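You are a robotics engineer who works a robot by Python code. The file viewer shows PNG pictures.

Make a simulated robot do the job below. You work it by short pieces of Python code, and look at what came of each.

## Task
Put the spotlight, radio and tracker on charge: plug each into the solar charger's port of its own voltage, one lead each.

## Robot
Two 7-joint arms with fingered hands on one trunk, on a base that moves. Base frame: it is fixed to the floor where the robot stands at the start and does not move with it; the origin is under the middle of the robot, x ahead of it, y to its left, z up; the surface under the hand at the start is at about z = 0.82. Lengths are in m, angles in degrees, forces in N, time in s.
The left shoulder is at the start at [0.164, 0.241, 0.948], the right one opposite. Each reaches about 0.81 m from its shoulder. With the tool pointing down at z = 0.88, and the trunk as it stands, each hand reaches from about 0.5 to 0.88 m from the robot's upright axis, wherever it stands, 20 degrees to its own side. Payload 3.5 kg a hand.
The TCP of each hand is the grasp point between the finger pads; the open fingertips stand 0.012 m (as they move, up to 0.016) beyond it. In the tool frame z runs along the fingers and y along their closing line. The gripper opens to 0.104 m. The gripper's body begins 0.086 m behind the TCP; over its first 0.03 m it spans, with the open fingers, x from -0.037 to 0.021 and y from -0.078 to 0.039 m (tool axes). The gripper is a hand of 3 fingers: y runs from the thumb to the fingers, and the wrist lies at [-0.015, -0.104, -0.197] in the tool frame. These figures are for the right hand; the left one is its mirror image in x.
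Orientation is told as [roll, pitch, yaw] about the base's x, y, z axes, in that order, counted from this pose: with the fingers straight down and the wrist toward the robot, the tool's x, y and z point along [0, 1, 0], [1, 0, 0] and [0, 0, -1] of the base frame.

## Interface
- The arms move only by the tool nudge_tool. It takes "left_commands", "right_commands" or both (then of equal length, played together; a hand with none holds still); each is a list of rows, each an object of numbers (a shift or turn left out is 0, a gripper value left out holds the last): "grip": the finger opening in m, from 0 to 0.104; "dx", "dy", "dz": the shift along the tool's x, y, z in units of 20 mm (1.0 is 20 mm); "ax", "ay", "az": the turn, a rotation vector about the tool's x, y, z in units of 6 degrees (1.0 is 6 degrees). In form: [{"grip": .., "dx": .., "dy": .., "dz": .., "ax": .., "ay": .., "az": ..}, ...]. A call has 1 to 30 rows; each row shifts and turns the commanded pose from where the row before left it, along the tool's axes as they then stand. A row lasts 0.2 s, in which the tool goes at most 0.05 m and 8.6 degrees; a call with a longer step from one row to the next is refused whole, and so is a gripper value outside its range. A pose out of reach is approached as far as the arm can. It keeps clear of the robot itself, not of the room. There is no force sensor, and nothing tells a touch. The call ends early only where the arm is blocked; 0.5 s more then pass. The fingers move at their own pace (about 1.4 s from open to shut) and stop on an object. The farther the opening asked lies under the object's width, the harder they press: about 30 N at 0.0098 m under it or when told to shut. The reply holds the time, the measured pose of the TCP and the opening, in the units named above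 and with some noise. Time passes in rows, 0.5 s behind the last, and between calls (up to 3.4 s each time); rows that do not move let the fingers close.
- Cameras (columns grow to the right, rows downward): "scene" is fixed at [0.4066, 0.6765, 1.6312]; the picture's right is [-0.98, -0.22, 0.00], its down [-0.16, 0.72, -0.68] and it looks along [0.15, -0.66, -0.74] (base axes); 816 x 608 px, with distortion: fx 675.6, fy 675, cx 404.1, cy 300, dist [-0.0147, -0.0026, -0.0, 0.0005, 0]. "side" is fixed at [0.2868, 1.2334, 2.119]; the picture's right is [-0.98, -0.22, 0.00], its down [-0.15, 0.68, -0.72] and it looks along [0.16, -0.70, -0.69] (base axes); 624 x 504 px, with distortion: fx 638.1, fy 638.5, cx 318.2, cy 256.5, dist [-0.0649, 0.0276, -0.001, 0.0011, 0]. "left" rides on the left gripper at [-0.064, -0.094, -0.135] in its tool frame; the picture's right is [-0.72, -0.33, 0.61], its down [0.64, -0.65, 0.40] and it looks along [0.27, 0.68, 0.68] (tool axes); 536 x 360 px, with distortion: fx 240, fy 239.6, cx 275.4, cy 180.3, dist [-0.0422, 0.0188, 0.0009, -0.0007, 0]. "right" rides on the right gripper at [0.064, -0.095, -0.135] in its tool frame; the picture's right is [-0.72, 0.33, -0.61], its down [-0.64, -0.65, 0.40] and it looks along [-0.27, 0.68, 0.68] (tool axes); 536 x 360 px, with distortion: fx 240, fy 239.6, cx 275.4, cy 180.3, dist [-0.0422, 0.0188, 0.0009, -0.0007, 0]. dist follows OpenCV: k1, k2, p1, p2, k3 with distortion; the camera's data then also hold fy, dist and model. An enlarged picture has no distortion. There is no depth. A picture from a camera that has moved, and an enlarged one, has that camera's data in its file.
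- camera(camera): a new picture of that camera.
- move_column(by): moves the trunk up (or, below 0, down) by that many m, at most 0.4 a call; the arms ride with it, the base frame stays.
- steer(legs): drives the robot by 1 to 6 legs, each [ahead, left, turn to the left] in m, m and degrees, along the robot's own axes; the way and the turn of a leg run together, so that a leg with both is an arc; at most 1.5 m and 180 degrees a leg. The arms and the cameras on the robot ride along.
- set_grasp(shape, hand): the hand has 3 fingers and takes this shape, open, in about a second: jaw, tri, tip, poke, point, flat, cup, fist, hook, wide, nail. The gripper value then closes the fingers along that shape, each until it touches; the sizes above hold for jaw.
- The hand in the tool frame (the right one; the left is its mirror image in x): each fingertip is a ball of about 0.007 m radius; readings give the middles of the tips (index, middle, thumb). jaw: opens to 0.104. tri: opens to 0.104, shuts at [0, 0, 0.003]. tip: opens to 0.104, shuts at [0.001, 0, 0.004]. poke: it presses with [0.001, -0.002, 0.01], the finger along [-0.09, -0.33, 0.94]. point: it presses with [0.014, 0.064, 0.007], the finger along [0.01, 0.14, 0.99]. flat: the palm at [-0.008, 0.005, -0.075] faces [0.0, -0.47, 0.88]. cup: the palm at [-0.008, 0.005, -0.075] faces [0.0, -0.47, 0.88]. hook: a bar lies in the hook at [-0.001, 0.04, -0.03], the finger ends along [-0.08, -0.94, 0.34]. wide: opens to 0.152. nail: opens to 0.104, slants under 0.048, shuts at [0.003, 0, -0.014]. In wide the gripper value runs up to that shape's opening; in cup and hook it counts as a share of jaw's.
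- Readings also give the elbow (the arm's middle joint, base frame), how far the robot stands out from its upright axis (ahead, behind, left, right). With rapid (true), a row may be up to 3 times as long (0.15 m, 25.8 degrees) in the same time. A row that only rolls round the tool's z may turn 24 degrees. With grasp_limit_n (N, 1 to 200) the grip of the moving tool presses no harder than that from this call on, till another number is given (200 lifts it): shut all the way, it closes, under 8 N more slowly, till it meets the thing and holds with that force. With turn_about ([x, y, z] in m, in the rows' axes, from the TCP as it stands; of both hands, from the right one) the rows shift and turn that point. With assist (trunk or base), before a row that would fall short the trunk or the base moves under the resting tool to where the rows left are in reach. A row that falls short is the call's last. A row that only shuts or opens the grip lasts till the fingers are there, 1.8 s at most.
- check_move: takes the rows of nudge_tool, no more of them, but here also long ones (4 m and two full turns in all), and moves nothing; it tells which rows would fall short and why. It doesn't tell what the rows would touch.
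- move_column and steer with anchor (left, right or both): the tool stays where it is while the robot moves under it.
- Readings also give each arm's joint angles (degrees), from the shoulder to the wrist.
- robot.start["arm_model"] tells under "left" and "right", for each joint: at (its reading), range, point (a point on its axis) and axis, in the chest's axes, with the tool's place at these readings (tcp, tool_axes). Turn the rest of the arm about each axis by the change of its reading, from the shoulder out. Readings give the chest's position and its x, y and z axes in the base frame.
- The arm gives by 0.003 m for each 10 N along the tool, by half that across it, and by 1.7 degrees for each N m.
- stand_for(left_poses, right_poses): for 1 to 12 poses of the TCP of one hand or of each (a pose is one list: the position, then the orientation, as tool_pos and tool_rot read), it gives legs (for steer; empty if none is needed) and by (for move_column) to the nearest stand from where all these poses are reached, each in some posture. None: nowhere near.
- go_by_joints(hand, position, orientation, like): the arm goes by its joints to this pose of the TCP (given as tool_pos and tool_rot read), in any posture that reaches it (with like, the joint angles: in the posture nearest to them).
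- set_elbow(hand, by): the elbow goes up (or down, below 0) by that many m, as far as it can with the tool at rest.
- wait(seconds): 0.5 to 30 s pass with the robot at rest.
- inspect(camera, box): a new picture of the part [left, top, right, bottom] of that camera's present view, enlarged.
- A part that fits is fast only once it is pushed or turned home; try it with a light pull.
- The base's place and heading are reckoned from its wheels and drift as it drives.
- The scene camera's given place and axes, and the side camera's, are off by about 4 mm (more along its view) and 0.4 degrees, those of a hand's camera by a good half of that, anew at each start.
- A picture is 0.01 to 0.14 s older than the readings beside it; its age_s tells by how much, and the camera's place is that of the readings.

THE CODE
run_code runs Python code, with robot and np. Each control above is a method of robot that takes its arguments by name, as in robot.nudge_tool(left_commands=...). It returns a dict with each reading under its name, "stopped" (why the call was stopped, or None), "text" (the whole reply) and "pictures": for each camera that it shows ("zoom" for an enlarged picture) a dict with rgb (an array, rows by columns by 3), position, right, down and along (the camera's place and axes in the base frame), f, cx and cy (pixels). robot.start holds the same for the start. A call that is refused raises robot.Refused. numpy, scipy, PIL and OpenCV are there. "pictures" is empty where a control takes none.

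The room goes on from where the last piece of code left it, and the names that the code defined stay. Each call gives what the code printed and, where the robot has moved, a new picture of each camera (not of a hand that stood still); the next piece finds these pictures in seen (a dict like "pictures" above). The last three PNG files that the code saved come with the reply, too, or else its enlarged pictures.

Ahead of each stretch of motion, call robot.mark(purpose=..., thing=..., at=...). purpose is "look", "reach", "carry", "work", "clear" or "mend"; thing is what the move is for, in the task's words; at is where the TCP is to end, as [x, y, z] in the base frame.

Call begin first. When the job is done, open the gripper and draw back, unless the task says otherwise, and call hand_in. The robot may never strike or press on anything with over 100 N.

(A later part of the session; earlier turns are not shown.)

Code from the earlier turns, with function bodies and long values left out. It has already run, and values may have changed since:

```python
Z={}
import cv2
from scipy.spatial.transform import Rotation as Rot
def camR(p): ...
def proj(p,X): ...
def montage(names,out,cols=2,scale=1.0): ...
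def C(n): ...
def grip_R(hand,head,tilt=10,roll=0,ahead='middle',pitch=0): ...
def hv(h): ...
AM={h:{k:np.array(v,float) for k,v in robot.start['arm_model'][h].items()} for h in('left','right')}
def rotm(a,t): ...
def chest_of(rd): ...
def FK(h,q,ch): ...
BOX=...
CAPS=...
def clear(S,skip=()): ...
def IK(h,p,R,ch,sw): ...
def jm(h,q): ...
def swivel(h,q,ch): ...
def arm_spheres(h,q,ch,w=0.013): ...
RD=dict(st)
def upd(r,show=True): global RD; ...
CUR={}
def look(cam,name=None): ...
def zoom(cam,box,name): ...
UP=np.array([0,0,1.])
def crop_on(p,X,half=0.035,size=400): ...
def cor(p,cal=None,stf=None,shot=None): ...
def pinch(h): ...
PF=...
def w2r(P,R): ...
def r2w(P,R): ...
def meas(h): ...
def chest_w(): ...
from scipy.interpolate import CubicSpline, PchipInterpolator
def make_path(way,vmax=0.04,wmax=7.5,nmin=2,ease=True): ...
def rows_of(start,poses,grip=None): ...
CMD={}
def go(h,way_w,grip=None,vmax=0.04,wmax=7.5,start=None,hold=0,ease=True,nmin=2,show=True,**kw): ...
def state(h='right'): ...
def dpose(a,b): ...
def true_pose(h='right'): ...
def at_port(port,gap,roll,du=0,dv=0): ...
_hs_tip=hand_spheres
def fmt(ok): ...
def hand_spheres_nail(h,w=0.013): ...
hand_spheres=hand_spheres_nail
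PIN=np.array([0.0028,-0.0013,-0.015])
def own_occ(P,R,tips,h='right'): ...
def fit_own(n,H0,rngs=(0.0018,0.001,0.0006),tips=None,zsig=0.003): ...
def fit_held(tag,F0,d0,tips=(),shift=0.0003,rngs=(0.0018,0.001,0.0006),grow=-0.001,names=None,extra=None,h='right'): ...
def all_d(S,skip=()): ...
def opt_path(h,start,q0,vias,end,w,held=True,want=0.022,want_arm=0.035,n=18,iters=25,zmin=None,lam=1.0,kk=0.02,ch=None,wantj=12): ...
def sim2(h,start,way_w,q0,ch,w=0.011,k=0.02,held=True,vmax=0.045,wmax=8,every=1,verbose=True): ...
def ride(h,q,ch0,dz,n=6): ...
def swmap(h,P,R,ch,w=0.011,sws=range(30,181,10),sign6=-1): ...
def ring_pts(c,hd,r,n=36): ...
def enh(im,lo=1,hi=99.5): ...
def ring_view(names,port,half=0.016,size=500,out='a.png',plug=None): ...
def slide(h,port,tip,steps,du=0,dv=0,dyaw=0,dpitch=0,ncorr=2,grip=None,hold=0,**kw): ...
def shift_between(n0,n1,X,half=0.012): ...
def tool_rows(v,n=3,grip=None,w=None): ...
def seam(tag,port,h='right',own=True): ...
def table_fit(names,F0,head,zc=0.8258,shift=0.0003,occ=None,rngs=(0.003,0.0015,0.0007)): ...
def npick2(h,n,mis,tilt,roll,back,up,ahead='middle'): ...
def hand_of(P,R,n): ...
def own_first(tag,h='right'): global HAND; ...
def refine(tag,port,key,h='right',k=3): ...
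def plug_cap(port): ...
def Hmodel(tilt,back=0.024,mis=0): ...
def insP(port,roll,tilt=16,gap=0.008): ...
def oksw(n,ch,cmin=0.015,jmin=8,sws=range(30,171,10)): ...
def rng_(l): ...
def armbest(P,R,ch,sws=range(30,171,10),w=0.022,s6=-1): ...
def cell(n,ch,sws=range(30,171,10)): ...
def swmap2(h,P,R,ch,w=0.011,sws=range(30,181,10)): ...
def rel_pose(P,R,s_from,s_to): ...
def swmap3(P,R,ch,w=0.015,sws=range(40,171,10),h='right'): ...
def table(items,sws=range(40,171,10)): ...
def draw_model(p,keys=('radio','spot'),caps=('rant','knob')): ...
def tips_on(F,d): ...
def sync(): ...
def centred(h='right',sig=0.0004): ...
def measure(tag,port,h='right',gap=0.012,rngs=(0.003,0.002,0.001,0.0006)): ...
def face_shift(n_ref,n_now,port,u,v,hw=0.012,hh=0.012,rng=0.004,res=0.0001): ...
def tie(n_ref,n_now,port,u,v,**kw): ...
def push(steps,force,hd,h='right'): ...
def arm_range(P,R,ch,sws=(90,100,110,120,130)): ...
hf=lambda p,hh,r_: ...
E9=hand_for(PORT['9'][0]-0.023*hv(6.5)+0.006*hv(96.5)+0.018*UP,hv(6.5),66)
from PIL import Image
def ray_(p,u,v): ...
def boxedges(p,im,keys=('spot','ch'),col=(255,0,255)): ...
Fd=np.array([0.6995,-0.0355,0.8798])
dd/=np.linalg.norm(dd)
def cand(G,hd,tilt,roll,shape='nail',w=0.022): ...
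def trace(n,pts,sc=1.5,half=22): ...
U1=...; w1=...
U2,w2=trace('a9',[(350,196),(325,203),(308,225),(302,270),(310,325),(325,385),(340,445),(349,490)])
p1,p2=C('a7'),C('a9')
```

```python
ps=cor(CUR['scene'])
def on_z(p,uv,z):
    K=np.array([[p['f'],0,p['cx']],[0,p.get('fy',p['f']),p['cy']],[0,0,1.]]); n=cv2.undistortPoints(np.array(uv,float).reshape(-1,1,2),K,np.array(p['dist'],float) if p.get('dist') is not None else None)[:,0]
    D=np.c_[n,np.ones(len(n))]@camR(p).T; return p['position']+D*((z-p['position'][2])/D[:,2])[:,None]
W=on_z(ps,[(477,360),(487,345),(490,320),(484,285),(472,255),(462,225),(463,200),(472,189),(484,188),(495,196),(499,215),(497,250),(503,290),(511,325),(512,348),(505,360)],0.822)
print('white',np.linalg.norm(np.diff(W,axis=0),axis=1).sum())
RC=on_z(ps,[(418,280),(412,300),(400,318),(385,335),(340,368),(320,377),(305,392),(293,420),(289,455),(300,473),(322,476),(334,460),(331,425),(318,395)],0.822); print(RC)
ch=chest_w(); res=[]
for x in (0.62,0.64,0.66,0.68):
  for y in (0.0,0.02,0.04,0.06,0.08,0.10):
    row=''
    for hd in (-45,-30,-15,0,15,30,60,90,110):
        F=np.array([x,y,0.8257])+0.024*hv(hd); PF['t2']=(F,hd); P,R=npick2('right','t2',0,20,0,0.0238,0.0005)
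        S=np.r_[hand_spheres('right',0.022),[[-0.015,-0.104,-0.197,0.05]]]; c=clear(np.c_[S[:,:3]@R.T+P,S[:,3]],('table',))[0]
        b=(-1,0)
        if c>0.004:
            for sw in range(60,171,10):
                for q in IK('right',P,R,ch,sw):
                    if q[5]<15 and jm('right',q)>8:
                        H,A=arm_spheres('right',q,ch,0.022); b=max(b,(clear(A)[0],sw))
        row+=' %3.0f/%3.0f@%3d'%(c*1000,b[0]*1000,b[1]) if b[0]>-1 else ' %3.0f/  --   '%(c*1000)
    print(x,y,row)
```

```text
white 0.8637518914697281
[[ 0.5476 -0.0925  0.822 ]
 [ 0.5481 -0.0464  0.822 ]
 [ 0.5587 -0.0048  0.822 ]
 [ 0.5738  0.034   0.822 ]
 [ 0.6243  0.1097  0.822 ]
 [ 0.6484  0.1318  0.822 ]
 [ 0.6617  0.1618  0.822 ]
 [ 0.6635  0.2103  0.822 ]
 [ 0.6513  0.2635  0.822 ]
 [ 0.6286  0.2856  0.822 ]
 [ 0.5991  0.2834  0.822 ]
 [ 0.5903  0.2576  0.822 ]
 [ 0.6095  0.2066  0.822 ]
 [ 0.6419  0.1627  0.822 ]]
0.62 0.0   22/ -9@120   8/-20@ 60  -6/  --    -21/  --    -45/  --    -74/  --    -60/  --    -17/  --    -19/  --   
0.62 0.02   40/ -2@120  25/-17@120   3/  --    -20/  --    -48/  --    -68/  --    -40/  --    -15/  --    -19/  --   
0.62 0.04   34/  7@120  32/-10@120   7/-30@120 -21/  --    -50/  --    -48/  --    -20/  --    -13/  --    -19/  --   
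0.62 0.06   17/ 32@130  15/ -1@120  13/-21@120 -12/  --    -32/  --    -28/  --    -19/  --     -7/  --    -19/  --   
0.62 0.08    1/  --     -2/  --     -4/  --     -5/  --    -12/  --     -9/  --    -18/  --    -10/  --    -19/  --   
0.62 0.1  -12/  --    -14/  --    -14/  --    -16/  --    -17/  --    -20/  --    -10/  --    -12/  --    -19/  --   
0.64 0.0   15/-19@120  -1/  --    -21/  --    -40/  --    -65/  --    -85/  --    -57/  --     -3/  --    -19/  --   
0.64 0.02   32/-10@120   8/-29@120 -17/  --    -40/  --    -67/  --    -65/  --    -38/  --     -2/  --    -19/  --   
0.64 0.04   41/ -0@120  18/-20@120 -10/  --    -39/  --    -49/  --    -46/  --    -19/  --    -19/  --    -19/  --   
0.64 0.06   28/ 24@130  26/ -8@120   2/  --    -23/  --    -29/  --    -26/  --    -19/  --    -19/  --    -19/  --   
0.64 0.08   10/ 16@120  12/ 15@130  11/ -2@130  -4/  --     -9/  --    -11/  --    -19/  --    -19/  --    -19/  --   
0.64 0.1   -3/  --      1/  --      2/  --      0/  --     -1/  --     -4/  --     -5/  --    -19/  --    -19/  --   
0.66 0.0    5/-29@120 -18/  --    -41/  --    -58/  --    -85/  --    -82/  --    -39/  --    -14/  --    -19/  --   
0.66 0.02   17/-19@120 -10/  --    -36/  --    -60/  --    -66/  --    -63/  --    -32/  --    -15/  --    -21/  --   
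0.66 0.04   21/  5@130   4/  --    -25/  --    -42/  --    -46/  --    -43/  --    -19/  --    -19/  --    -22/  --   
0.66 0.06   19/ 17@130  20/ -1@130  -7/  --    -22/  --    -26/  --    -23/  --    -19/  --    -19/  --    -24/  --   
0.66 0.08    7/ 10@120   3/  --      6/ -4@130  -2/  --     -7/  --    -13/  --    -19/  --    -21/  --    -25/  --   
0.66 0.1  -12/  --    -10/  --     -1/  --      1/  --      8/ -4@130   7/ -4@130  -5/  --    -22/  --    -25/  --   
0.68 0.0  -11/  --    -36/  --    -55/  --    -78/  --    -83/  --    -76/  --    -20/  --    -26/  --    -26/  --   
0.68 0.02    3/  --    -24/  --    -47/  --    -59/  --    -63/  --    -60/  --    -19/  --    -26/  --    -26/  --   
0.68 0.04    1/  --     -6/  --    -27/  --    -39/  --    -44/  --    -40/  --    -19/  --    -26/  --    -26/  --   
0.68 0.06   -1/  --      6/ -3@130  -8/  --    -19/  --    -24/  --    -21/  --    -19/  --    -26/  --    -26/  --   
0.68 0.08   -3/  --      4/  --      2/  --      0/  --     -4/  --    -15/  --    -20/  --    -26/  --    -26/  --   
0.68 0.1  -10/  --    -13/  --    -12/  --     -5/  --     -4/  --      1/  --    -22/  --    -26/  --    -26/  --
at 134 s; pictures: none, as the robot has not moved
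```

```python
def hs_jaw(w):
    S=_hs_tip('right',w); S[:10,0]+=np.linspace(0.005,0.0,10); M=S[:10].copy(); M[:,0]=np.linspace(-0.011,-0.015,10); S[10:20]=M; S[41,3]=0.018
    return S
CP=np.array([[0.7005,-0.0405,0.9185],[0.7017,-0.0469,0.9223],[0.7038,-0.0516,0.9259],[0.705,-0.0557,0.9301],[0.706,-0.0588,0.9325],[0.708,-0.0629,0.9339],[0.7104,-0.0679,0.9345],[0.713,-0.0735,0.9344],[0.7173,-0.0828,0.9338],[0.722,-0.0932,0.9324],[0.727,-0.1048,0.9303],[0.7314,-0.1172,0.927]])
ch=chest_w()
for G in (np.array([0.7065,-0.060,0.933]),np.array([0.7104,-0.0679,0.9345])):
  for hd in (85,100,115):
    for tilt in (-10,-20,-30):
      for roll in (0,15):
        R=grip_R('right',hd,tilt,roll); P=G-R@np.array([0,0,0.0045])
        S=np.r_[hs_jaw(0.02),[[-0.015,-0.104,-0.197,0.05]]]; X=np.c_[S[:,:3]@R.T+P,S[:,3]]
        tipi=[0,10,20]; rest=[i for i in range(len(X)) if i not in tipi]
        print(G[1],hd,tilt,roll,'tips',np.round(all_d(X[tipi])*1000,1),'rest',clear(X[rest]),swmap3(P,R,ch,0.02,range(80,151,10))[0])
```

```text
-0.06 85 -10 0 tips [-2.   4.9 -0.3] rest (0.0043, 'spot', 0)   18/13/102  33/18/97   51/22/93   70/26/89   90/21/86  105/11/83  108/0 /81        --  
-0.06 85 -10 15 tips [-6.5  4.4  2.7] rest (-0.0016, 'spot', 0)    9/19/96   32/25/90   58/31/84   85/32/78  103/19/73  105/7 /69  105/1 /65        --  
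-0.06 85 -20 0 tips [-1.   4.2 -0.3] rest (0.0051, 'spot', 0)   61/5 /110  68/8 /107  77/11/104  86/14/101  92/17/98   98/14/96  102/5 /94        --  
-0.06 85 -20 15 tips [-5.6  3.9  2.7] rest (-0.0009, 'spot', 0)   37/11/104  52/17/98   70/22/93   91/27/88  105/22/84  110/11/80  114/0 /77        --  
-0.06 85 -30 0 tips [-0.1  3.5 -0.3] rest (0.0056, 'spot', 0)        --         --         --         --         --         --         --         --  
-0.06 85 -30 15 tips [-4.7  3.1  2.6] rest (-0.0004, 'spot', 0)   59/4 /111  70/8 /107  81/12/103  90/16/99   98/19/96  105/15/93  110/4 /91        --  
-0.06 100 -10 0 tips [-2.   0.7 -0.1] rest (0.0043, 'spot', 0)   39/6 /109  51/11/104  66/15/100  83/19/96  100/22/93  106/12/90  109/2 /88        --  
-0.06 100 -10 15 tips [-6.5  0.3  2.8] rest (-0.0016, 'spot', 0)   16/14/101  38/21/94   63/27/88   89/32/83  105/19/77  108/7 /73  108/1 /69        --  
-0.06 100 -20 0 tips [-1.  -0.1 -0.1] rest (0.004, 'spot', 9)        --    68/3 /112  77/6 /109  85/9 /106  92/12/103  99/14/101 104/5 /99        --  
-0.06 100 -20 15 tips [-5.6 -0.1  2.8] rest (-0.0009, 'spot', 0)   44/8 /107  58/13/102  77/18/97   98/23/92  107/22/87  113/11/83  118/0 /79        --  
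-0.06 100 -30 0 tips [-0.1 -0.9 -0.2] rest (0.0031, 'spot', 9)        --         --         --         --         --         --         --         --  
-0.06 100 -30 15 tips [-4.7 -0.8  2.7] rest (-0.0004, 'spot', 0)   55/1 /114  70/5 /110  83/10/105  93/14/101 102/18/97  111/14/94  117/4 /91        --  
-0.06 115 -10 0 tips [-2.  -3.8  0.1] rest (-0.0028, 'head', 6)   55/1 /114  65/6 /109  79/10/105  94/14/101 101/18/97  107/13/94  112/2 /92        --  
-0.06 115 -10 15 tips [-6.5 -4.5  3. ] rest (-0.0117, 'head', 8)   20/10/105  41/17/98   67/23/92   93/29/86  107/19/80  110/8 /75        --         --  
-0.06 115 -20 0 tips [-1.  -5.1  0.1] rest (-0.0002, 'spot', 9)        --         --    79/3 /112  89/7 /108  96/10/105 104/13/102 110/5 /100       --  
-0.06 115 -20 15 tips [-5.6 -4.7  2.9] rest (-0.0043, 'spot', 9)   45/4 /111  60/10/105  80/16/99  101/22/93  110/22/88  116/11/83  121/0 /79        --  
-0.06 115 -30 0 tips [-0.1 -5.9  0.1] rest (-0.002, 'spot', 9)        --         --         --         --    64/0 /115  68/2 /113  71/4 /111       --  
-0.06 115 -30 15 tips [-4.7 -5.3  2.9] rest (-0.0041, 'spot', 9)        --    69/4 /111  82/9 /106  96/14/101 106/18/97  114/13/92  114/3 /89        --  
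-0.0679 85 -10 0 tips [-0.5 -1.9  3. ] rest (0.0044, 'spot', 9)   13/13/102  29/18/97   48/22/93   68/26/89   88/21/86  106/11/83        --         --  
-0.0679 85 -10 15 tips [-5.  -3.9  5.6] rest (-0.0001, 'spot', 0)    5/19/96   30/25/90   57/31/84   84/32/79  102/18/73  104/6 /69  104/2 /65        --  
-0.0679 85 -20 0 tips [ 0.5 -3.4  3. ] rest (0.003, 'spot', 9)   52/5 /110  60/8 /107  71/12/103  83/15/100  95/17/98  100/14/96  103/4 /94        --  
-0.0679 85 -20 15 tips [-4.1 -4.4  5.6] rest (-0.0006, 'spot', 9)   30/11/104  46/16/99   66/22/93   88/27/88  105/22/84  109/10/80        --         --  
-0.0679 85 -30 0 tips [ 1.4 -4.8  2.9] rest (0.0015, 'spot', 9)        --         --         --         --         --         --         --         --  
-0.0679 85 -30 15 tips [-3.2 -5.2  5.5] rest (-0.0009, 'spot', 9)   60/4 /111  71/8 /107  81/12/103  90/16/99   98/19/96  104/14/93  110/3 /90        --  
-0.0679 100 -10 0 tips [-0.5 -3.4  2.9] rest (-0.0028, 'head', 6)   33/6 /109  45/11/104  61/15/100  79/19/96   98/22/93  106/12/90  110/1 /87        --  
-0.0679 100 -10 15 tips [-5.  -7.9  5.7] rest (-0.0072, 'head', 7)   11/14/101  34/20/95   61/26/89   88/32/83  104/19/77  106/7 /73  106/2 /68        --  
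-0.0679 100 -20 0 tips [ 0.5 -5.3  2.9] rest (0.0006, 'spot', 9)        --    69/3 /112  79/6 /109  86/10/105  93/12/103 100/15/100 104/5 /98        --  
-0.0679 100 -20 15 tips [-4.1 -8.4  5.7] rest (-0.0049, 'spot', 9)   37/7 /108  52/13/102  72/18/97   94/23/92  106/22/87  112/10/82        --         --  
-0.0679 100 -30 0 tips [ 1.4 -7.1  2.8] rest (-0.0016, 'spot', 9)        --         --         --         --         --         --         --         --  
-0.0679 100 -30 15 tips [-3.2 -9.1  5.6] rest (-0.0061, 'spot', 9)   58/1 /114  71/5 /110  82/10/105  92/14/101 102/18/97  109/13/93  115/3 /90        --  
-0.0679 115 -10 0 tips [-0.5 -3.4  2.4] rest (-0.0102, 'head', 6)   47/1 /114  58/6 /109  73/10/105  90/14/101 101/18/97  108/12/94  112/2 /91        --  
-0.0679 115 -10 15 tips [-5.  -7.9  5.2] rest (-0.0188, 'head', 7)   14/10/105  38/17/98   64/23/92   91/29/86  105/19/80  108/7 /75  108/1 /70        --  
-0.0679 115 -20 0 tips [ 0.5 -5.3  2.3] rest (-0.0017, 'head', 5)        --         --    79/3 /112  88/7 /108  96/10/105 104/13/102 109/4 /99        --  
-0.0679 115 -20 15 tips [-4.1 -9.7  5.1] rest (-0.0079, 'head', 7)   38/4 /111  55/10/105  76/16/99   99/22/93  108/21/88  114/10/83        --         --  
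-0.0679 115 -30 0 tips [ 1.4 -7.1  2.2] rest (-0.0019, 'spot', 9)        --         --         --         --    74/2 /113  80/4 /111  85/6 /109       --  
-0.0679 115 -30 15 tips [ -3.2 -11.4   5. ] rest (-0.0076, 'spot', 9)        --    69/4 /111  83/9 /106  95/14/101 106/19/96  114/13/92  120/2 /88        --
at 134 s; pictures: none, as the robot has not moved
```

```python
for x,y in ((0.76,0.03),(0.755,0.07),(0.755,0.10)):
    for hd in (0,20,40,60,90):
        F=np.array([x,y,0.9345])+0.024*hv(hd); PF['t2']=(F,hd); P,R=npick2('right','t2',0,21,0,0.0238,0.0005)
        S=np.r_[hand_spheres('right',0.022),[[-0.015,-0.104,-0.197,0.05]]]; c=clear(np.c_[S[:,:3]@R.T+P,S[:,3]],('table','ch'))
        print(x,y,hd,c,swmap3(P,R,ch,0.02,range(70,151,10))[0])
print(swmap3(*E9,ch,0.02,range(70,151,10))[0])
print(swmap3(*at_port('9',-0.006,66),ch,0.02,range(70,151,10))[0])
```

```text
0.76 0.03 0 (-0.0059, 'head', 41)  -38/48/56  -25/48/50    2/48/45   26/47/39   25/29/34   25/14/28   26/1 /23   25/5 /19   25/2 /16 
0.76 0.03 20 (-0.0208, 'head', 41)  -45/55/50  -26/55/43    1/55/36   29/50/29   34/31/22   32/14/15   31/1 /8    38/4 /1         --  
0.76 0.03 40 (0.007, 'head', 41)  -43/60/55  -23/65/48    3/60/42   29/49/35   55/33/30   67/18/25        --         --    51/3 /24 
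0.76 0.03 60 (0.059, 'head', 41)  -32/48/67  -16/52/62    5/42/57   28/32/53   50/20/49   72/7 /46        --         --         --  
0.76 0.03 90 (0.0694, 'head', 33)   61/22/93   67/25/90   73/25/88   77/25/87   83/17/85   89/7 /84        --         --         --  
0.755 0.07 0 (0.0291, 'head', 41)  -39/56/55  -24/56/50    5/56/45   37/46/39   44/31/34   46/17/28   47/5 /23   48/1 /18        --  
0.755 0.07 20 (0.0074, 'head', 41)  -42/62/49  -24/62/43    4/62/36   33/48/30   51/32/23   52/18/16   53/5 /9         --    46/0 /6  
0.755 0.07 40 (0.0109, 'head', 41)  -29/62/53  -15/67/47    8/58/42   33/48/36   58/35/31   73/18/27        --         --         --  
0.755 0.07 60 (0.0596, 'head', 41)    8/49/66   15/51/62   28/41/58   44/30/54   62/18/51   80/6 /49        --         --         --  
0.755 0.07 90 (0.0957, 'rail', 22)        --         --         --         --         --         --         --         --         --  
0.755 0.1 0 (0.0575, 'head', 41)  -11/61/54   -1/63/49   21/61/44   48/46/39   65/32/33   65/19/28   66/8 /22        --         --  
0.755 0.1 20 (0.0343, 'head', 41)  -15/67/48   -4/69/42   17/63/36   42/48/30   66/34/23   70/20/17   73/8 /11        --         --  
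0.755 0.1 40 (0.0303, 'head', 41)    2/61/53   11/61/47   26/55/42   46/44/37   67/31/33   80/16/29        --         --         --  
0.755 0.1 60 (0.0701, 'head', 41)   48/41/67   53/41/63   60/38/60   70/27/57   81/16/55   89/4 /53        --         --         --  
0.755 0.1 90 (0.0785, 'p12', 0)        --         --         --         --         --         --         --         --         --  
 -23/8 /107  -5/12/103  12/16/99   22/21/94   22/26/89   21/23/83   20/13/78   20/3 /73        --  
 -28/13/102 -13/17/98    2/20/95   17/24/91   31/29/86   42/24/82   46/14/77   47/4 /72        --
at 134 s; pictures: none, as the robot has not moved
```

```python
print([k for k in Z if k.startswith('scene')])
ks=[k for k in Z if k.startswith('scene')]
X=np.array([0.60,-0.10,0.87])
ims=[]
for k in (ks[0],ks[-3],ks[-2],ks[-1]):
    p=crop_on(C(k),X,0.08,500); ims.append(boxedges(p,p['rgb'].copy(),('spot',)))
montage(ims,'a.png',cols=2)
zoom('right',[0,90,300,291],'b1'); p=C('b1'); Image.fromarray(boxedges(p,p['rgb'].copy())).resize((1072,720)).save('b.png')
```

```text
['scene0', 'scene1', 'scene2', 'scene3', 'scene4', 'scene5', 'scene6', 'scene7', 'scene9', 'scene10', 'scene12', 'scene13', 'scene14', 'scene15', 'scene16', 'scene17', 'scene18', 'scene19', 'scene20', 'sceneH5', 'sceneS1', 'sceneS2', 'sceneS3', 'sceneS4', 'sceneS5', 'sceneS6', 'sceneS7', 'sceneS8', 'sceneP1', 'sceneP2', 'sceneP3', 'sceneT1', 'sceneT2', 'sceneT3', 'sceneT4', 'sceneT5', 'sceneU', 'sceneV1', 'sceneW1', 'sceneX1', 'sceneX2', 'sceneX3', 'sceneY1', 'sceneY2', 'sceneY3', 'sceneY4', 'sceneY5', 'sceneY6', 'sceneY7', 'sceneY8', 'sceneZ0', 'sceneZ1', 'sceneZ3', 'sceneZ4', 'sceneZ5', 'sceneZ6', 'scenen1']
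at 134 s; pictures: a.png, b.png
```

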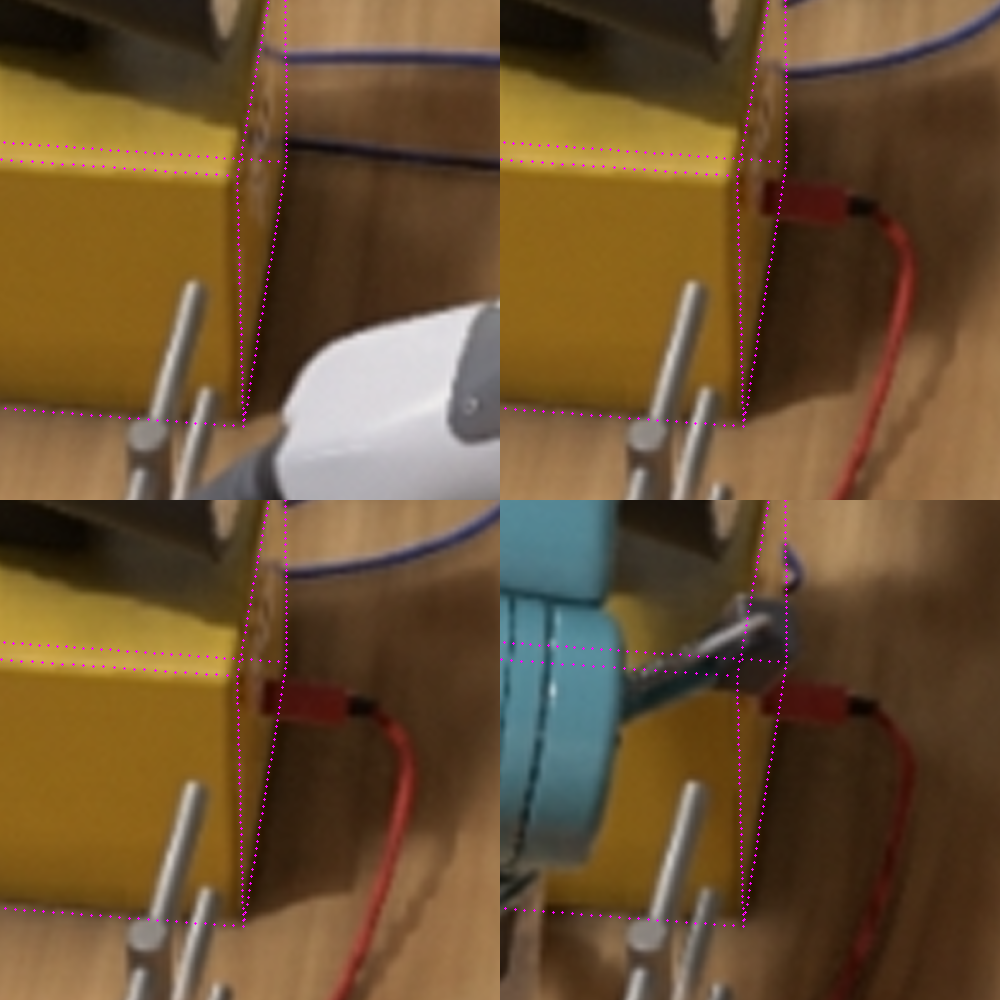

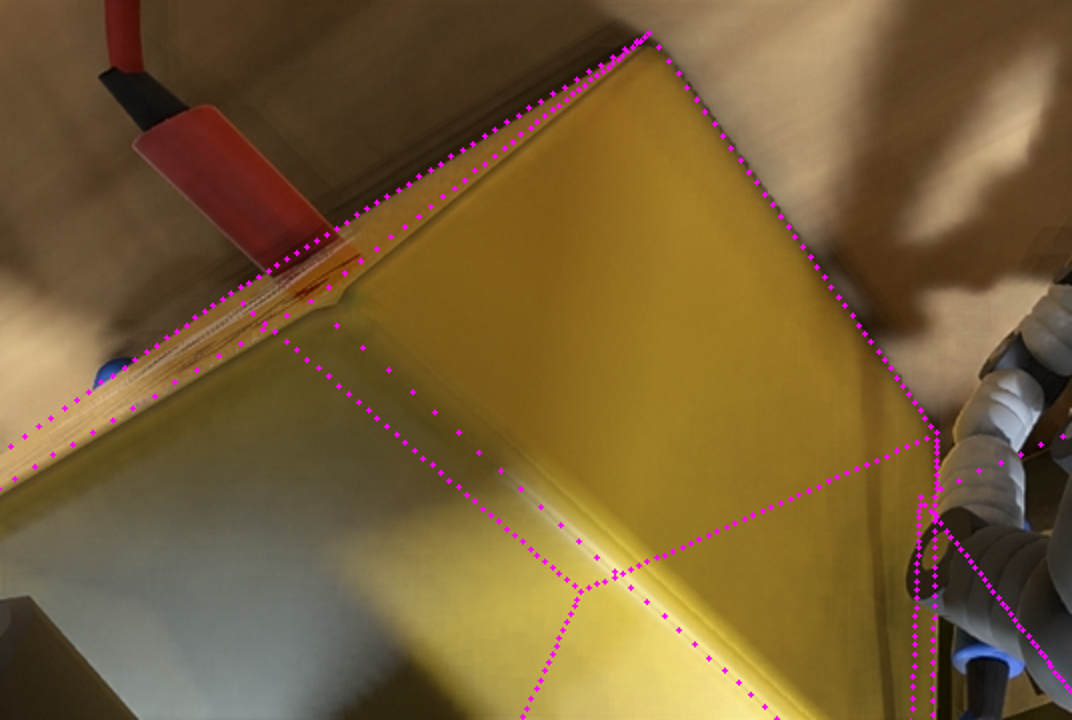

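```python
from scipy.optimize import minimize
CPf=np.concatenate([np.linspace(CP[i],CP[i+1],10,endpoint=False) for i in range(len(CP)-1)])
def cord_in(P,R):
    L=(CPf-P)@R; o=np.argsort(L[:,0]); return np.array([[np.interp(x,L[o,0],L[o,1]),np.interp(x,L[o,0],L[o,2])] for x in(0.006,0,-0.011)])
def pinch_opt(hd,tilt,roll,yt,w=0.018):
    R=grip_R('right',hd,tilt,roll); S=hs_jaw(w); S[[0,10],3]=0.007; S[20,3]=0.0075
    G=CPf[np.abs(CPf[:,1]-yt).argmin()]
    for dz in np.arange(0.003,-0.012,-0.0003):
        P=G-R@np.array([0,0,0.003-dz]); X=np.c_[S[:,:3]@R.T+P,S[:,3]]
        if all_d(X).min()>-0.0005: break
    c=cord_in(P,R); return P,R,c,np.round(all_d(X[[0,20,10]])*1000,1),clear(np.delete(X,[0,10,20],0))
for yt in (-0.049,-0.053,-0.057,-0.061):
    for hd in (75,90):
        for tilt in (-20,-28):
            for roll in (-8,0,8):
                P,R,c,t,r=pinch_opt(hd,tilt,roll,yt)
                print(yt,hd,tilt,roll,'cord y',np.round(c[:,0]*1000,1),'z past tips',np.round((c[:,1]-0.0035)*1000,1),'tips',t,r,swmap3(P,R,ch,0.02,(110,120,130))[0])
```

```text
-0.049 75 -20 -8 cord y [-2.6  0.   3.3] z past tips [ 5.3  8.5 11.4] tips [ 6.9 -0.4 20.5] (0.0029, 'ch', 18)   63/5 /110  64/6 /109  65/5 /108
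-0.049 75 -20 0 cord y [-3.3 -0.   4.1] z past tips [ 5.   7.9 10.3] tips [ 6.2 -0.3 20.5] (0.0061, 'ch', 18)   84/18/97   91/19/94   96/10/93 
-0.049 75 -20 8 cord y [-4.1 -0.   4.8] z past tips [3.9 6.4 8.2] tips [ 5.5 -0.4 20.1] (0.0073, 'spot', 18)   85/25/90   98/25/87  104/13/84 
-0.049 75 -28 -8 cord y [-2.5 -0.   3.3] z past tips [4.2 6.4 8. ] tips [ 6.7 -0.4 20.1] (0.0009, 'ch', 18)        --         --         --  
-0.049 75 -28 0 cord y [-3.2 -0.   4.1] z past tips [4.5 6.4 7.5] tips [ 6.5 -0.4 20.2] (0.0041, 'ch', 18)        --         --         --  
-0.049 75 -28 8 cord y [-3.9 -0.   4.8] z past tips [4.  5.5 6.1] tips [ 6.1 -0.5 19.7] (0.0069, 'ch', 18)   80/14/101  86/16/99   91/16/97 
-0.049 90 -20 -8 cord y [-1.2  0.   1.3] z past tips [0.3 2.8 5.1] tips [-0.4  1.8 15.4] (0.0009, 'ch', 18)        --         --         --  
-0.049 90 -20 0 cord y [-1.9  0.   2. ] z past tips [0.5 2.8 4.9] tips [-0.4  1.7 15.4] (0.0025, 'spot', 0)   79/11/104  85/13/102  90/15/100
-0.049 90 -20 8 cord y [-2.5 -0.   2.7] z past tips [0.7 2.8 4.6] tips [-0.4  1.6 15.4] (0.0013, 'spot', 0)   89/20/95   97/23/92  103/14/89 
-0.049 90 -28 -8 cord y [-1.2 -0.   1.3] z past tips [0.1 1.6 2.5] tips [-0.4  1.6 14.6] (-0.0001, 'ch', 19)        --         --         --  
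-0.049 90 -28 0 cord y [-1.8 -0.   2. ] z past tips [0.2 1.6 2.3] tips [-0.4  1.6 14.5] (0.0025, 'ch', 18)        --         --         --  
-0.049 90 -28 8 cord y [-2.4  0.   2.7] z past tips [0.1 1.3 1.7] tips [-0.5  1.4 14.3] (0.0019, 'spot', 0)   76/10/105  83/12/103  90/14/101
-0.053 75 -20 -8 cord y [-2.2  0.   4.6] z past tips [ 5.9  9.1 13.6] tips [ 6.4 -0.3 16.9] (0.0054, 'ch', 18)   72/7 /108  76/8 /107  80/5 /106
-0.053 75 -20 0 cord y [-2.9  0.   5.8] z past tips [ 4.7  7.6 11.5] tips [ 3.8 -0.4 16.2] (0.008, 'ch', 18)   82/19/96   94/19/94   99/10/92 
-0.053 75 -20 8 cord y [-3.6  0.   6.9] z past tips [3.3 5.8 8.9] tips [ 1.6 -0.5 15.7] (0.0066, 'spot', 0)   84/25/90  100/24/86  106/13/84 
-0.053 75 -28 -8 cord y [-2.   0.   4.5] z past tips [ 6.3  8.5 11.3] tips [ 6.9 -0.5 16.8] (0.0037, 'ch', 18)        --         --         --  
-0.053 75 -28 0 cord y [-2.7  0.   5.6] z past tips [5.3 7.3 9.6] tips [ 4.7 -0.5 16.4] (0.0065, 'ch', 18)        --         --         --  
-0.053 75 -28 8 cord y [-3.5  0.   6.8] z past tips [4.2 5.8 7.3] tips [ 2.6 -0.4 15.6] (0.0082, 'spot', 0)   83/14/101  89/16/99   95/16/97 
-0.053 90 -20 -8 cord y [-0.8  0.   2.1] z past tips [2.6 5.2 8.8] tips [ 0.5 -0.4 12. ] (0.0029, 'ch', 18)        --         --         --  
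-0.053 90 -20 0 cord y [-1.5 -0.   3.1] z past tips [3.9 6.4 9.7] tips [-0.2  1.  12.4] (0.0057, 'spot', 0)   84/11/104  90/14/101  96/15/100
-0.053 90 -20 8 cord y [-2.1 -0.   4. ] z past tips [ 5.9  8.2 11. ] tips [-0.4  3.6 13.1] (0.0049, 'spot', 0)   96/20/95  103/23/92  109/13/89 
-0.053 90 -28 -8 cord y [-0.8  0.   2.1] z past tips [2.3 4.  6. ] tips [ 0.2 -0.4 11.5] (0.0016, 'ch', 18)        --         --         --  
-0.053 90 -28 0 cord y [-1.4  0.   3. ] z past tips [3.6 5.2 6.9] tips [-0.4  0.5 12. ] (0.0055, 'ch', 18)        --         --         --  
-0.053 90 -28 8 cord y [-2.  0.  4.] z past tips [5.6 7.  8.2] tips [-0.3  2.9 12.8] (0.005, 'spot', 0)   83/10/105  92/12/103  99/15/100
-0.057 75 -20 -8 cord y [-3.7 -0.   4.6] z past tips [ 4.1  5.5 11.2] tips [ 4.5 -0.3 12. ] (0.0059, 'ch', 18)   76/9 /106  81/10/105  84/5 /104
-0.057 75 -20 0 cord y [-4.3  0.   6. ] z past tips [2.5 3.4 8.6] tips [ 0.4 -0.5 10.7] (0.0068, 'spot', 0)   78/19/96   91/19/93   99/10/91 
-0.057 75 -20 8 cord y [-4.8  0.   7.4] z past tips [4.4 4.6 9. ] tips [-0.4  2.2 11. ] (0.0055, 'spot', 0)   82/25/90  100/24/86  108/12/83 
-0.057 75 -28 -8 cord y [-3.6 -0.   4.3] z past tips [4.9 5.5 9.4] tips [ 5.2 -0.3 11.7] (0.0048, 'ch', 18)        --         --         --  
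-0.057 75 -28 0 cord y [-4.2 -0.   5.7] z past tips [3.6 3.7 7.1] tips [ 1.5 -0.3 10.6] (0.007, 'ch', 18)        --         --         --  
-0.057 75 -28 8 cord y [-4.9  0.   7. ] z past tips [4.3 3.7 6.4] tips [-0.4  1.3 10.4] (0.0057, 'spot', 0)   85/15/100  91/17/98   97/16/96 
-0.057 90 -20 -8 cord y [-1.9 -0.   2. ] z past tips [3.7 4.6 9.2] tips [ 3.2 -0.5  8.3] (0.0052, 'ch', 18)        --         --         --  
-0.057 90 -20 0 cord y [-2.3 -0.   3.2] z past tips [2.5 3.1 7.4] tips [-0.4 -0.3  7.1] (0.0051, 'spot', 0)   85/12/103  92/14/101  97/16/99 
-0.057 90 -20 8 cord y [-2.7 -0.   4.3] z past tips [5.5 5.8 9.7] tips [-0.3  3.5  8. ] (0.0047, 'spot', 0)   95/20/95  104/23/92  110/13/89 
-0.057 90 -28 -8 cord y [-1.9  0.   1.9] z past tips [4.8 4.9 7.9] tips [ 4.  -0.3  8. ] (0.0046, 'ch', 18)        --         --         --  
-0.057 90 -28 0 cord y [-2.3  0.   3. ] z past tips [3.3 3.1 5.8] tips [ 0.2 -0.4  6.8] (0.0056, 'spot', 0)        --         --         --  
-0.057 90 -28 8 cord y [-2.8  0.   4.1] z past tips [5.7 5.2 7.5] tips [-0.3  2.9  7.8] (0.0046, 'spot', 0)   88/11/104  95/13/102 101/15/100
-0.061 75 -20 -8 cord y [-4.7 -0.   4.8] z past tips [2.6 2.5 7.5] tips [ 3.4 -0.4  7.1] (0.0051, 'ch', 18)   78/10/105  82/11/104  86/5 /102
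-0.061 75 -20 0 cord y [-5.1 -0.   6.1] z past tips [1.8 1.  5.4] tips [-0.3 -0.1  5.9] (0.0053, 'spot', 0)   74/19/96   89/19/93  100/10/91 
-0.061 75 -20 8 cord y [-5.5  0.   7.3] z past tips [5.  3.4 7.1] tips [-0.4  3.6  6.5] (0.0048, 'spot', 0)   80/25/90   99/24/86  108/12/83 
-0.061 75 -28 -8 cord y [-4.7 -0.   4.5] z past tips [3.5 2.5 5.8] tips [ 4.  -0.5  6.5] (0.0043, 'ch', 18)        --         --         --  
-0.061 75 -28 0 cord y [-5.3 -0.   5.7] z past tips [2.4 0.7 3.4] tips [ 0.2 -0.3  5.2] (0.0056, 'spot', 0)   70/6 /109  73/7 /108  76/8 /107
-0.061 75 -28 8 cord y [-5.7 -0.   7. ] z past tips [5.4 2.8 4.8] tips [-0.3  3.   5.9] (0.0048, 'spot', 0)   86/15/100  93/18/97   99/16/95 
-0.061 90 -20 -8 cord y [-2.6  0.   2.1] z past tips [2.2 1.6 5.5] tips [ 2.6 -0.4  3.3] (0.0044, 'ch', 18)        --         --         --  
-0.061 90 -20 0 cord y [-2.9  0.   3.2] z past tips [1.9 1.  4.6] tips [-0.3  0.6  2.4] (0.0053, 'spot', 0)   85/12/103  92/15/100  98/16/98 
-0.061 90 -20 8 cord y [-3.1  0.   4.2] z past tips [4.8 3.4 6.6] tips [-0.4  3.9  3.1] (0.0045, 'spot', 0)   92/20/95  103/24/91  109/13/88 
-0.061 90 -28 -8 cord y [-2.7 -0.   2.1] z past tips [3.  1.6 3.8] tips [ 3.2 -0.5  2.4] (0.0037, 'ch', 18)        --         --         --  
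-0.061 90 -28 0 cord y [-3.   0.   3.1] z past tips [1.9 0.1 2. ] tips [-0.3 -0.   1.3] (0.0049, 'spot', 0)        --         --         --  
-0.061 90 -28 8 cord y [-3.2  0.   4.1] z past tips [5.1 2.8 4.3] tips [-0.3  3.3  2.5] (0.0042, 'spot', 0)   87/11/104  94/14/101 101/16/99
at 134 s; pictures: none, as the robot has not moved
```

```python
CAPS['dang']=(list(Fd+0.006*dd),list(Fd-0.03*dd),0.0065); CAPS['c1']=(list(CP[0]),list(CP[4]),0.002); CAPS['c2']=(list(CP[4]),list(CP[8]),0.002)
Pg,Rg,c,t,r=pinch_opt(88,-21,-1,-0.0625); print(Pg,c,t,r)
V1=(Pg+np.array([-0.002,0.04,0.048]),Rg)
S=hs_jaw(0.104); S=np.r_[S,[[-0.015,-0.104,-0.197,0.05]]]; print('open at V1',clear(np.c_[S[:,:3]@Rg.T+V1[0],S[:,3]]))
S=hand_spheres('right',0.104); print('nail open at V1',clear(np.c_[S[:,:3]@Rg.T+V1[0],S[:,3]]))
look('right'); S0=true_pose(); q0=RD['right_joint angles']; print(S0[0],r2w(*CMD['right'])[0])
S0=r2w(*CMD['right'])
def mixR(Ra,Rb,u): return Rot.from_rotvec(Rot.from_matrix(Rb@Ra.T).as_rotvec()*u).as_matrix()@Ra
vias=[(S0[0]+np.array([-0.016,0.02,0.02]),mixR(S0[1],Rg,0.08)),(np.array([0.672,0.0,0.94]),mixR(S0[1],Rg,0.4)),(np.array([0.685,-0.005,0.975]),mixR(S0[1],Rg,0.75))]
wv=opt_path('right',S0,q0,vias,V1,0.0,held=False,want=0.02,want_arm=0.03,iters=15)
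qe=sim2('right',S0,wv,q0,chest_w(),w=0.0,held=False)
poses=make_path([CMD['right']]+[w2r(*w) for w in wv],0.04,8.0); print(len(poses),robot.check_move(right_commands=rows_of(CMD['right'],poses))['text'])
```

```text
[ 0.7079 -0.0613  0.9368] [[-0.0032  0.0048]
 [ 0.      0.0033]
 [ 0.0038  0.006 ]] [-0.5  0.4  0.7] (0.005, 'spot', 9)
open at V1 (0.042, 'head', 0)
nail open at V1 (0.0435, 'ch', 20)
[ 0.6915 -0.0404  0.871 ] [ 0.6939 -0.0422  0.8738]
0 [ 0.692 -0.04   0.88 ] hand 2 dang20 | sw95 arm 23a2 self 210 jm 19 [ 77  25 -97  63  68 -96 -13]
1 [ 0.688 -0.033  0.896] hand 10 dang20 | sw93 arm 32a1 self 216 jm 19 [ 79  28 -95  66  71 -96 -16]
2 [ 0.682 -0.025  0.914] hand 25 dang20 | sw92 arm 37a1 self 220 jm 19 [ 81  29 -93  68  75 -96 -22]
3 [ 0.675 -0.017  0.929] hand 40 c120 | sw90 arm 50a1 self 222 jm 18 [ 82  30 -91  69  79 -97 -29]
4 [ 0.67  -0.011  0.941] hand 52 c120 | sw89 arm 62a1 self 224 jm 18 [ 83  31 -89  69  83 -97 -35]
5 [ 0.669 -0.012  0.952] hand 58 spot0 | sw88 arm 81a1 self 229 jm 18 [ 84  33 -88  71  86 -97 -42]
6 [ 0.669 -0.019  0.963] hand 52 head22 | sw87 arm 81rant self 236 jm 18 [ 84  36 -86  75  89 -97 -48]
7 [ 0.67  -0.026  0.971] hand 46 head21 | sw86 arm 70rant self 243 jm 18 [ 84  40 -84  77  93 -97 -55]
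8 [ 0.672 -0.028  0.977] hand 44 head20 | sw85 arm 66rant self 245 jm 17 [ 84  41 -82  75  97 -98 -63]
9 [ 0.679 -0.027  0.98 ] hand 46 head20 | sw84 arm 68rant self 243 jm 14 [  83   40  -80   68  102 -101  -72]
10 [ 0.687 -0.026  0.982] hand 49 head0 | sw83 arm 77rant self 238 jm 10 [  83   37  -79   57  105 -105  -83]
11 [ 0.697 -0.024  0.984] hand 52 head2 | sw82 arm 92head self 227 jm 4 [  84   32  -79   42  107 -111  -95]
12 [ 0.704 -0.022  0.985] hand 54 head2 | sw90 arm 87head self 213 jm 0 [  87   25  -88   24  114 -115 -107]
13 [ 0.706 -0.021  0.985] hand 55 head2 | sw-17 arm 88head self 199 jm -16 [  94   13 -163    8  180 -113 -124]
14 every row is in reach
right fingertips at the last pose, as now bent (base frame): [[0.706, -0.04, 0.997], [0.716, -0.015, 1.026], [0.717, -0.039, 0.998]]
at 134 s; pictures: scene, side
```

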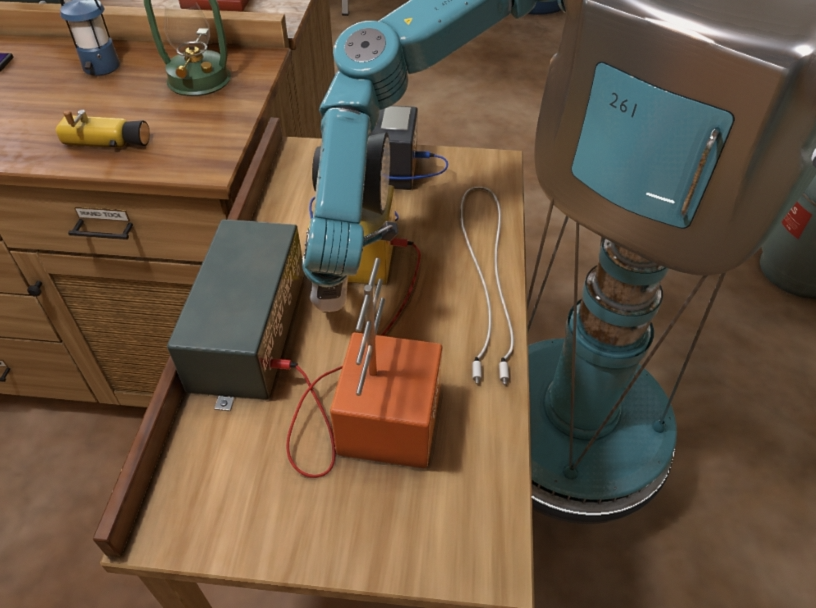

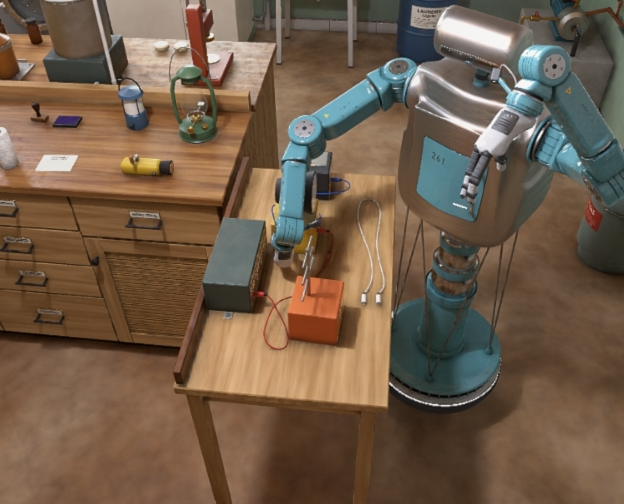

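```python
Ps=[]
for i in range(6): look('right'); Ps.append(true_pose())
S0=(np.mean([p[0] for p in Ps],0),Ps[-1][1]); print(np.round([p[0] for p in Ps],4), r2w(*meas('right'))[0])
V1=(np.array([0.695,-0.012,0.982]),grip_R('right',62,-3,0))
S=hs_jaw(0.104); S=np.r_[S,[[-0.015,-0.104,-0.197,0.05]]]; print('open at V1',clear(np.c_[S[:,:3]@V1[1].T+V1[0],S[:,3]]))
wv=[(S0[0]+np.array([-0.012,0.012,0.012]),mixR(S0[1],V1[1],0.04)),(np.array([0.672,-0.012,0.925]),mixR(S0[1],V1[1],0.3)),(np.array([0.678,-0.008,0.965]),mixR(S0[1],V1[1],0.68)),V1]
qe=sim2('right',S0,wv,q0,chest_w(),w=0.0,held=False)
print(swmap3(*V1,ch,0.02,range(80,141,10))[0]); print(swmap3(Pg,Rg,ch,0.02,range(80,141,10))[0])
for sw in (85,110,120):
    q=[q for q in IK('right',*V1,ch,sw) if q[5]<0]; q=min(q,key=lambda a:np.abs(a-qe).sum()); print(sw,np.round(q),FK('right',q,ch)[2][3])
q1=min([q for q in IK('right',*V1,ch,115) if q[5]<0],key=lambda a:np.abs(a-qe).sum())
_hs_nail=hand_spheres
def use_shape(s):
    global hand_spheres
    hand_spheres=_hs_nail if s=='nail' else (lambda h,w=0.013:hs_jaw(w))
use_shape('jaw')
A1=(Pg+np.array([0,0.007,0.018]),Rg)
q2=sim2('right',V1,[A1,(Pg,Rg)],q1,ch,w=0.02,held=False)
sv={k:CAPS.pop(k) for k in('dang','c1','c2')}
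wp=[(np.array([0.719,-0.04,0.947]),grip_R('right',86,-15,0)),(np.array([0.7165,0.03,0.945]),grip_R('right',82,4,0)),(np.array([0.703,0.09,0.944]),grip_R('right',72,17,0)),(np.array([0.682,0.155,0.952]),grip_R('right',55,24,0))]
q3=sim2('right',(Pg,Rg),wp,q2,ch,w=0.004,held=False,vmax=0.025)
CAPS.update(sv); use_shape('nail')
```

```text
[[ 0.6915 -0.0404  0.871 ]
 [ 0.6915 -0.0404  0.871 ]
 [ 0.6915 -0.0404  0.871 ]
 [ 0.6915 -0.0404  0.871 ]
 [ 0.6915 -0.0404  0.871 ]
 [ 0.6915 -0.0404  0.871 ]] [ 0.6925 -0.0415  0.8707]
open at V1 (0.0415, 'ch', 20)
0 [ 0.685 -0.034  0.876] hand 11 dang20 | sw94 arm 13a2 self 206 jm 19 [ 77  24 -97  61  68 -96 -12]
1 [ 0.677 -0.023  0.892] hand 24 dang20 | sw93 arm 18a1 self 212 jm 19 [ 79  26 -95  66  70 -96 -13]
2 [ 0.673 -0.016  0.908] hand 33 dang20 | sw91 arm 30a1 self 221 jm 21 [ 81  30 -93  71  73 -94 -16]
3 [ 0.672 -0.013  0.921] hand 40 dang20 | sw90 arm 56a1 self 230 jm 24 [ 82  34 -90  76  76 -91 -20]
4 [ 0.672 -0.011  0.933] hand 46 c120 | sw88 arm 69rant self 238 jm 26 [ 82  38 -88  80  79 -89 -24]
5 [ 0.673 -0.009  0.944] hand 52 c120 | sw87 arm 58rant self 246 jm 29 [ 82  41 -85  82  83 -86 -30]
6 [ 0.675 -0.009  0.954] hand 52 head22 | sw86 arm 48rant self 252 jm 31 [ 82  45 -83  83  87 -84 -36]
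7 [ 0.677 -0.008  0.962] hand 51 head22 | sw84 arm 40rant self 258 jm 33 [ 81  48 -80  83  92 -82 -43]
8 [ 0.68  -0.008  0.969] hand 50 head22 | sw83 arm 33rant self 262 jm 34 [ 80  50 -77  82  98 -81 -51]
9 [ 0.684 -0.009  0.975] hand 50 head22 | sw82 arm 27rant self 265 jm 35 [ 78  52 -75  79 104 -80 -60]
10 [ 0.69  -0.01   0.979] hand 47 head22 | sw81 arm 21rant self 267 jm 34 [ 77  53 -72  76 109 -81 -69]
11 [ 0.694 -0.012  0.981] hand 46 head22 | sw80 arm 18rant self 267 jm 32 [ 76  53 -71  73 113 -83 -75]
12 [ 0.695 -0.012  0.982] hand 46 head22 | sw80 arm 17rant self 267 jm 32 [ 75  53 -70  72 114 -83 -76]
  16/32/83   41/37/78   66/33/73   92/23/69  116/13/65  126/3 /63        --  
  58/2 /113  67/5 /110  76/8 /107  82/11/104  88/13/102  94/15/100  99/6 /99 
85 [ 80.  54. -77.  72. 118. -80. -78.] [ 0.7114 -0.3037  1.1984]
110 [ 103.   52. -117.   72.  141.  -69.  -88.] [ 0.7127 -0.2918  1.2607]
120 [ 110.   49. -131.   72.  151.  -65.  -93.] [ 0.7082 -0.2815  1.2836]
0 [ 0.696 -0.013  0.982] hand 46 ch20 | sw115 arm 103rant self 261 jm 19 [ 105   49 -122   70  145  -70  -91]
1 [ 0.698 -0.015  0.982] hand 44 ch20 | sw115 arm 104rant self 255 jm 19 [ 103   45 -121   63  145  -77  -94]
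2 [ 0.701 -0.021  0.98 ] hand 42 ch20 | sw116 arm 108rant self 245 jm 19 [ 100   40 -120   53  145  -87  -99]
3 [ 0.704 -0.028  0.976] hand 37 ch20 | sw117 arm 115rant self 234 jm 18 [  97   35 -119   43  144  -97 -104]
4 [ 0.707 -0.044  0.965] hand 26 ch20 | sw119 arm 110head self 226 jm 10 [  93   30 -119   35  141 -105 -110]
5 [ 0.708 -0.059  0.945] hand 6 spot10 | sw119 arm 94head self 229 jm 12 [  91   32 -119   37  139 -103 -111]
6 [ 0.708 -0.061  0.937] hand -1 spot0 | sw118 arm 87head self 230 jm 13 [  90   32 -118   37  138 -102 -111]
0 [ 0.711 -0.057  0.94 ] hand -0 spot20 | sw117 arm 90head self 230 jm 13 [  90   32 -116   37  137 -102 -112]
1 [ 0.719 -0.043  0.947] hand 8 ch20 | sw115 arm 99head self 231 jm 14 [  90   33 -114   36  137 -101 -112]
2 [ 0.719 -0.02   0.947] hand 7 ch20 | sw111 arm 100rant self 233 jm 19 [  91   34 -111   38  137  -96 -113]
3 [0.718 0.003 0.946] hand 6 ch20 | sw109 arm 96rant self 236 jm 25 [  90   35 -108   40  137  -90 -114]
4 [0.717 0.026 0.945] hand 5 ch20 | sw106 arm 92rant self 237 jm 27 [  90   36 -105   42  137  -85 -115]
5 [0.714 0.049 0.945] hand 4 ch20 | sw104 arm 85rant self 240 jm 27 [  89   38 -103   46  137  -78 -114]
6 [0.708 0.071 0.944] hand 4 ch20 | sw101 arm 77rant self 244 jm 28 [  88   40 -100   52  136  -70 -112]
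7 [0.702 0.094 0.944] hand 6 ch20 | sw100 arm 73rant self 245 jm 30 [  87   41  -99   56  134  -62 -108]
8 [0.695 0.116 0.946] hand 10 ch20 | sw99 arm 73rant self 245 jm 32 [  87   40  -99   60  132  -54 -102]
9 [0.688 0.138 0.949] hand 15 ch20 | sw100 arm 77rant self 244 jm 35 [  88   40 -100   63  129  -45  -94]
10 [0.684 0.151 0.951] hand 20 ch20 | sw100 arm 82rant self 242 jm 39 [  89   39 -101   65  125  -41  -87]
11 [0.682 0.155 0.952] hand 21 ch20 | sw100 arm 84rant self 241 jm 40 [  89   39 -101   65  124  -40  -85]
at 134 s; pictures: none, as the robot has not moved
```

```python
for sw in (95,110,120,125,130):
    q=min([q for q in IK('right',*S0,ch,sw) if q[5]<0],key=lambda a:np.abs(a-np.array(q0)).sum()); H,A=arm_spheres('right',q,ch,0.0); print(sw,np.round(q),FK('right',q,ch)[2][3],clear(A))
wv=[(S0[0]+np.array([-0.006,0.011,0.014]),mixR(S0[1],V1[1],0.07)),(np.array([0.677,-0.014,0.925]),mixR(S0[1],V1[1],0.33)),(np.array([0.682,-0.010,0.965]),mixR(S0[1],V1[1],0.70)),V1]
q=min([q for q in IK('right',*S0,ch,122) if q[5]<0],key=lambda a:np.abs(a-np.array(q0)).sum())
qe=sim2('right',S0,wv,q,chest_w(),w=0.0,held=False)
print(RD['right_elbow'] if 'right_elbow' in RD else [k for k in RD])
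```

```text
95 [ 76.  24. -98.  60.  67. -96. -12.] [ 0.6364 -0.174   1.1506] (0.0189, 'a2', 0)
110 [  84.   22. -114.   60.   80.  -89.  -10.] [ 0.6352 -0.1605  1.1789] (0.0187, 'a2', 1)
120 [  89.   20. -124.   60.   89.  -83.   -9.] [ 0.6302 -0.1502  1.1965] (0.0179, 'a2', 1)
125 [  91.   18. -129.   60.   93.  -81.   -9.] [ 0.6266 -0.1447  1.2046] (0.0175, 'a2', 1)
130 [  92.   17. -134.   60.   97.  -78.   -9.] [ 0.6221 -0.1391  1.2123] (0.0171, 'a2', 1)
0 [ 0.689 -0.036  0.876] hand 7 dang20 | sw121 arm 20a2 self 206 jm 22 [  90   20 -125   62   90  -82  -10]
1 [ 0.684 -0.026  0.891] hand 17 dang20 | sw118 arm 27a1 self 212 jm 25 [  93   23 -122   67   91  -80  -12]
2 [ 0.679 -0.019  0.907] hand 26 dang20 | sw115 arm 43a1 self 221 jm 28 [  95   28 -119   73   92  -78  -16]
3 [ 0.677 -0.015  0.922] hand 35 c120 | sw112 arm 69a1 self 230 jm 31 [  97   33 -116   77   94  -76  -21]
4 [ 0.677 -0.013  0.935] hand 42 c120 | sw108 arm 99a1 self 240 jm 34 [  98   38 -113   80   96  -73  -27]
5 [ 0.678 -0.011  0.947] hand 50 c120 | sw105 arm 100rant self 248 jm 37 [  98   42 -110   82   99  -72  -35]
6 [ 0.68  -0.01   0.958] hand 50 head22 | sw102 arm 89rant self 256 jm 41 [  97   46 -106   83  104  -71  -43]
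7 [ 0.682 -0.01   0.966] hand 49 head22 | sw100 arm 79rant self 262 jm 44 [  96   50 -103   82  109  -70  -52]
8 [ 0.686 -0.01   0.973] hand 48 head22 | sw98 arm 69rant self 267 jm 44 [ 94  52 -99  80 115 -71 -62]
9 [ 0.691 -0.011  0.979] hand 47 head22 | sw96 arm 59rant self 270 jm 42 [ 91  54 -95  76 121 -73 -73]
10 [ 0.694 -0.012  0.981] hand 46 head22 | sw95 arm 53rant self 270 jm 39 [ 89  54 -93  73 125 -75 -79]
11 [ 0.695 -0.012  0.982] hand 46 head22 | sw94 arm 51rant self 270 jm 38 [ 88  54 -92  72 126 -76 -81]
[0.6334, -0.194, 1.1496]
at 134 s; pictures: none, as the robot has not moved
```

```python
robot.mark(purpose='mend',thing='blue lead whose plug slipped out: go to pinch its cord',at=[float(v) for v in V1[0]])
r=upd(robot.set_elbow(hand='right',by=0.07),False); print(r['stopped'],RD['right_joint angles'],swivel('right',RD['right_joint angles'],chest_of(RD)),RD['chest position'])
look('right'); S0b=true_pose(); print(S0b[0],dpose(S0b,S0)); CMD.pop('right',None)
qe=sim2('right',S0b,wv,RD['right_joint angles'],chest_w(),w=0.0,held=False,every=2)
st=w2r(*S0b); poses=make_path([st]+[w2r(*w) for w in wv],0.04,8.0); t=robot.check_move(right_commands=rows_of(st,poses))['text']; print(t)
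if t.startswith('every') and not r['stopped']:
    go('right',wv,start=st,vmax=0.04,wmax=8.0); state()
```

```text
None [94.3, 15.0, -139.2, 60.4, 101.8, -75.4, -9.8] 135.31525185839254 [0.197, -0.2642, 1.2497]
[ 0.6912 -0.0403  0.8709] [-0.25  0.03 -0.14 -0.04 -0.02  0.01]
0 [ 0.689 -0.036  0.876] hand 7 dang20 | sw134 arm 19a2 self 200 jm 9 [  95   16 -138   62  101  -75  -11]
2 [ 0.679 -0.019  0.907] hand 26 dang20 | sw127 arm 44a1 self 213 jm 15 [ 101   24 -132   73  102  -71  -17]
4 [ 0.677 -0.013  0.935] hand 42 c120 | sw118 arm 98a1 self 233 jm 22 [ 105   35 -125   80  104  -67  -28]
6 [ 0.68  -0.01   0.958] hand 50 head22 | sw110 arm 113rant self 251 jm 30 [ 104   44 -117   83  110  -65  -45]
8 [ 0.686 -0.01   0.973] hand 48 head22 | sw104 arm 87rant self 265 jm 38 [ 100   51 -109   80  120  -67  -64]
10 [ 0.694 -0.012  0.981] hand 46 head22 | sw100 arm 68rant self 270 jm 34 [  94   54 -102   73  130  -72  -81]
11 [ 0.695 -0.012  0.982] hand 46 head22 | sw99 arm 65rant self 270 jm 33 [  93   54 -101   72  131  -73  -83]
every row is in reach
right fingertips at the last pose, as now bent (base frame): [[0.696, -0.035, 0.996], [0.709, -0.025, 1.037], [0.706, -0.039, 0.998]]
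rows 12 t 138.3 stopped None | err mm [ 3.1 -2.   0.6] deg [ 0.09 -0.05  0.16] | w 0.0001 tips [[0.0036, 0.0041, -0.0126], [-0.0094, -0.0035, -0.0547], [0.0028, -0.0073, -0.0142]]
q [92.2, 54.1, -98.6, 71.5, 129.6, -74.2, -83.0] swivel 98 chest [0.1972, -0.2643, 1.2494] base [0.1767, -0.293, 58.8]
clear hand (0.0445, 'head', 22) arm (0.0613, 'rant', 19)
at 138 s; pictures: scene, right, side
```

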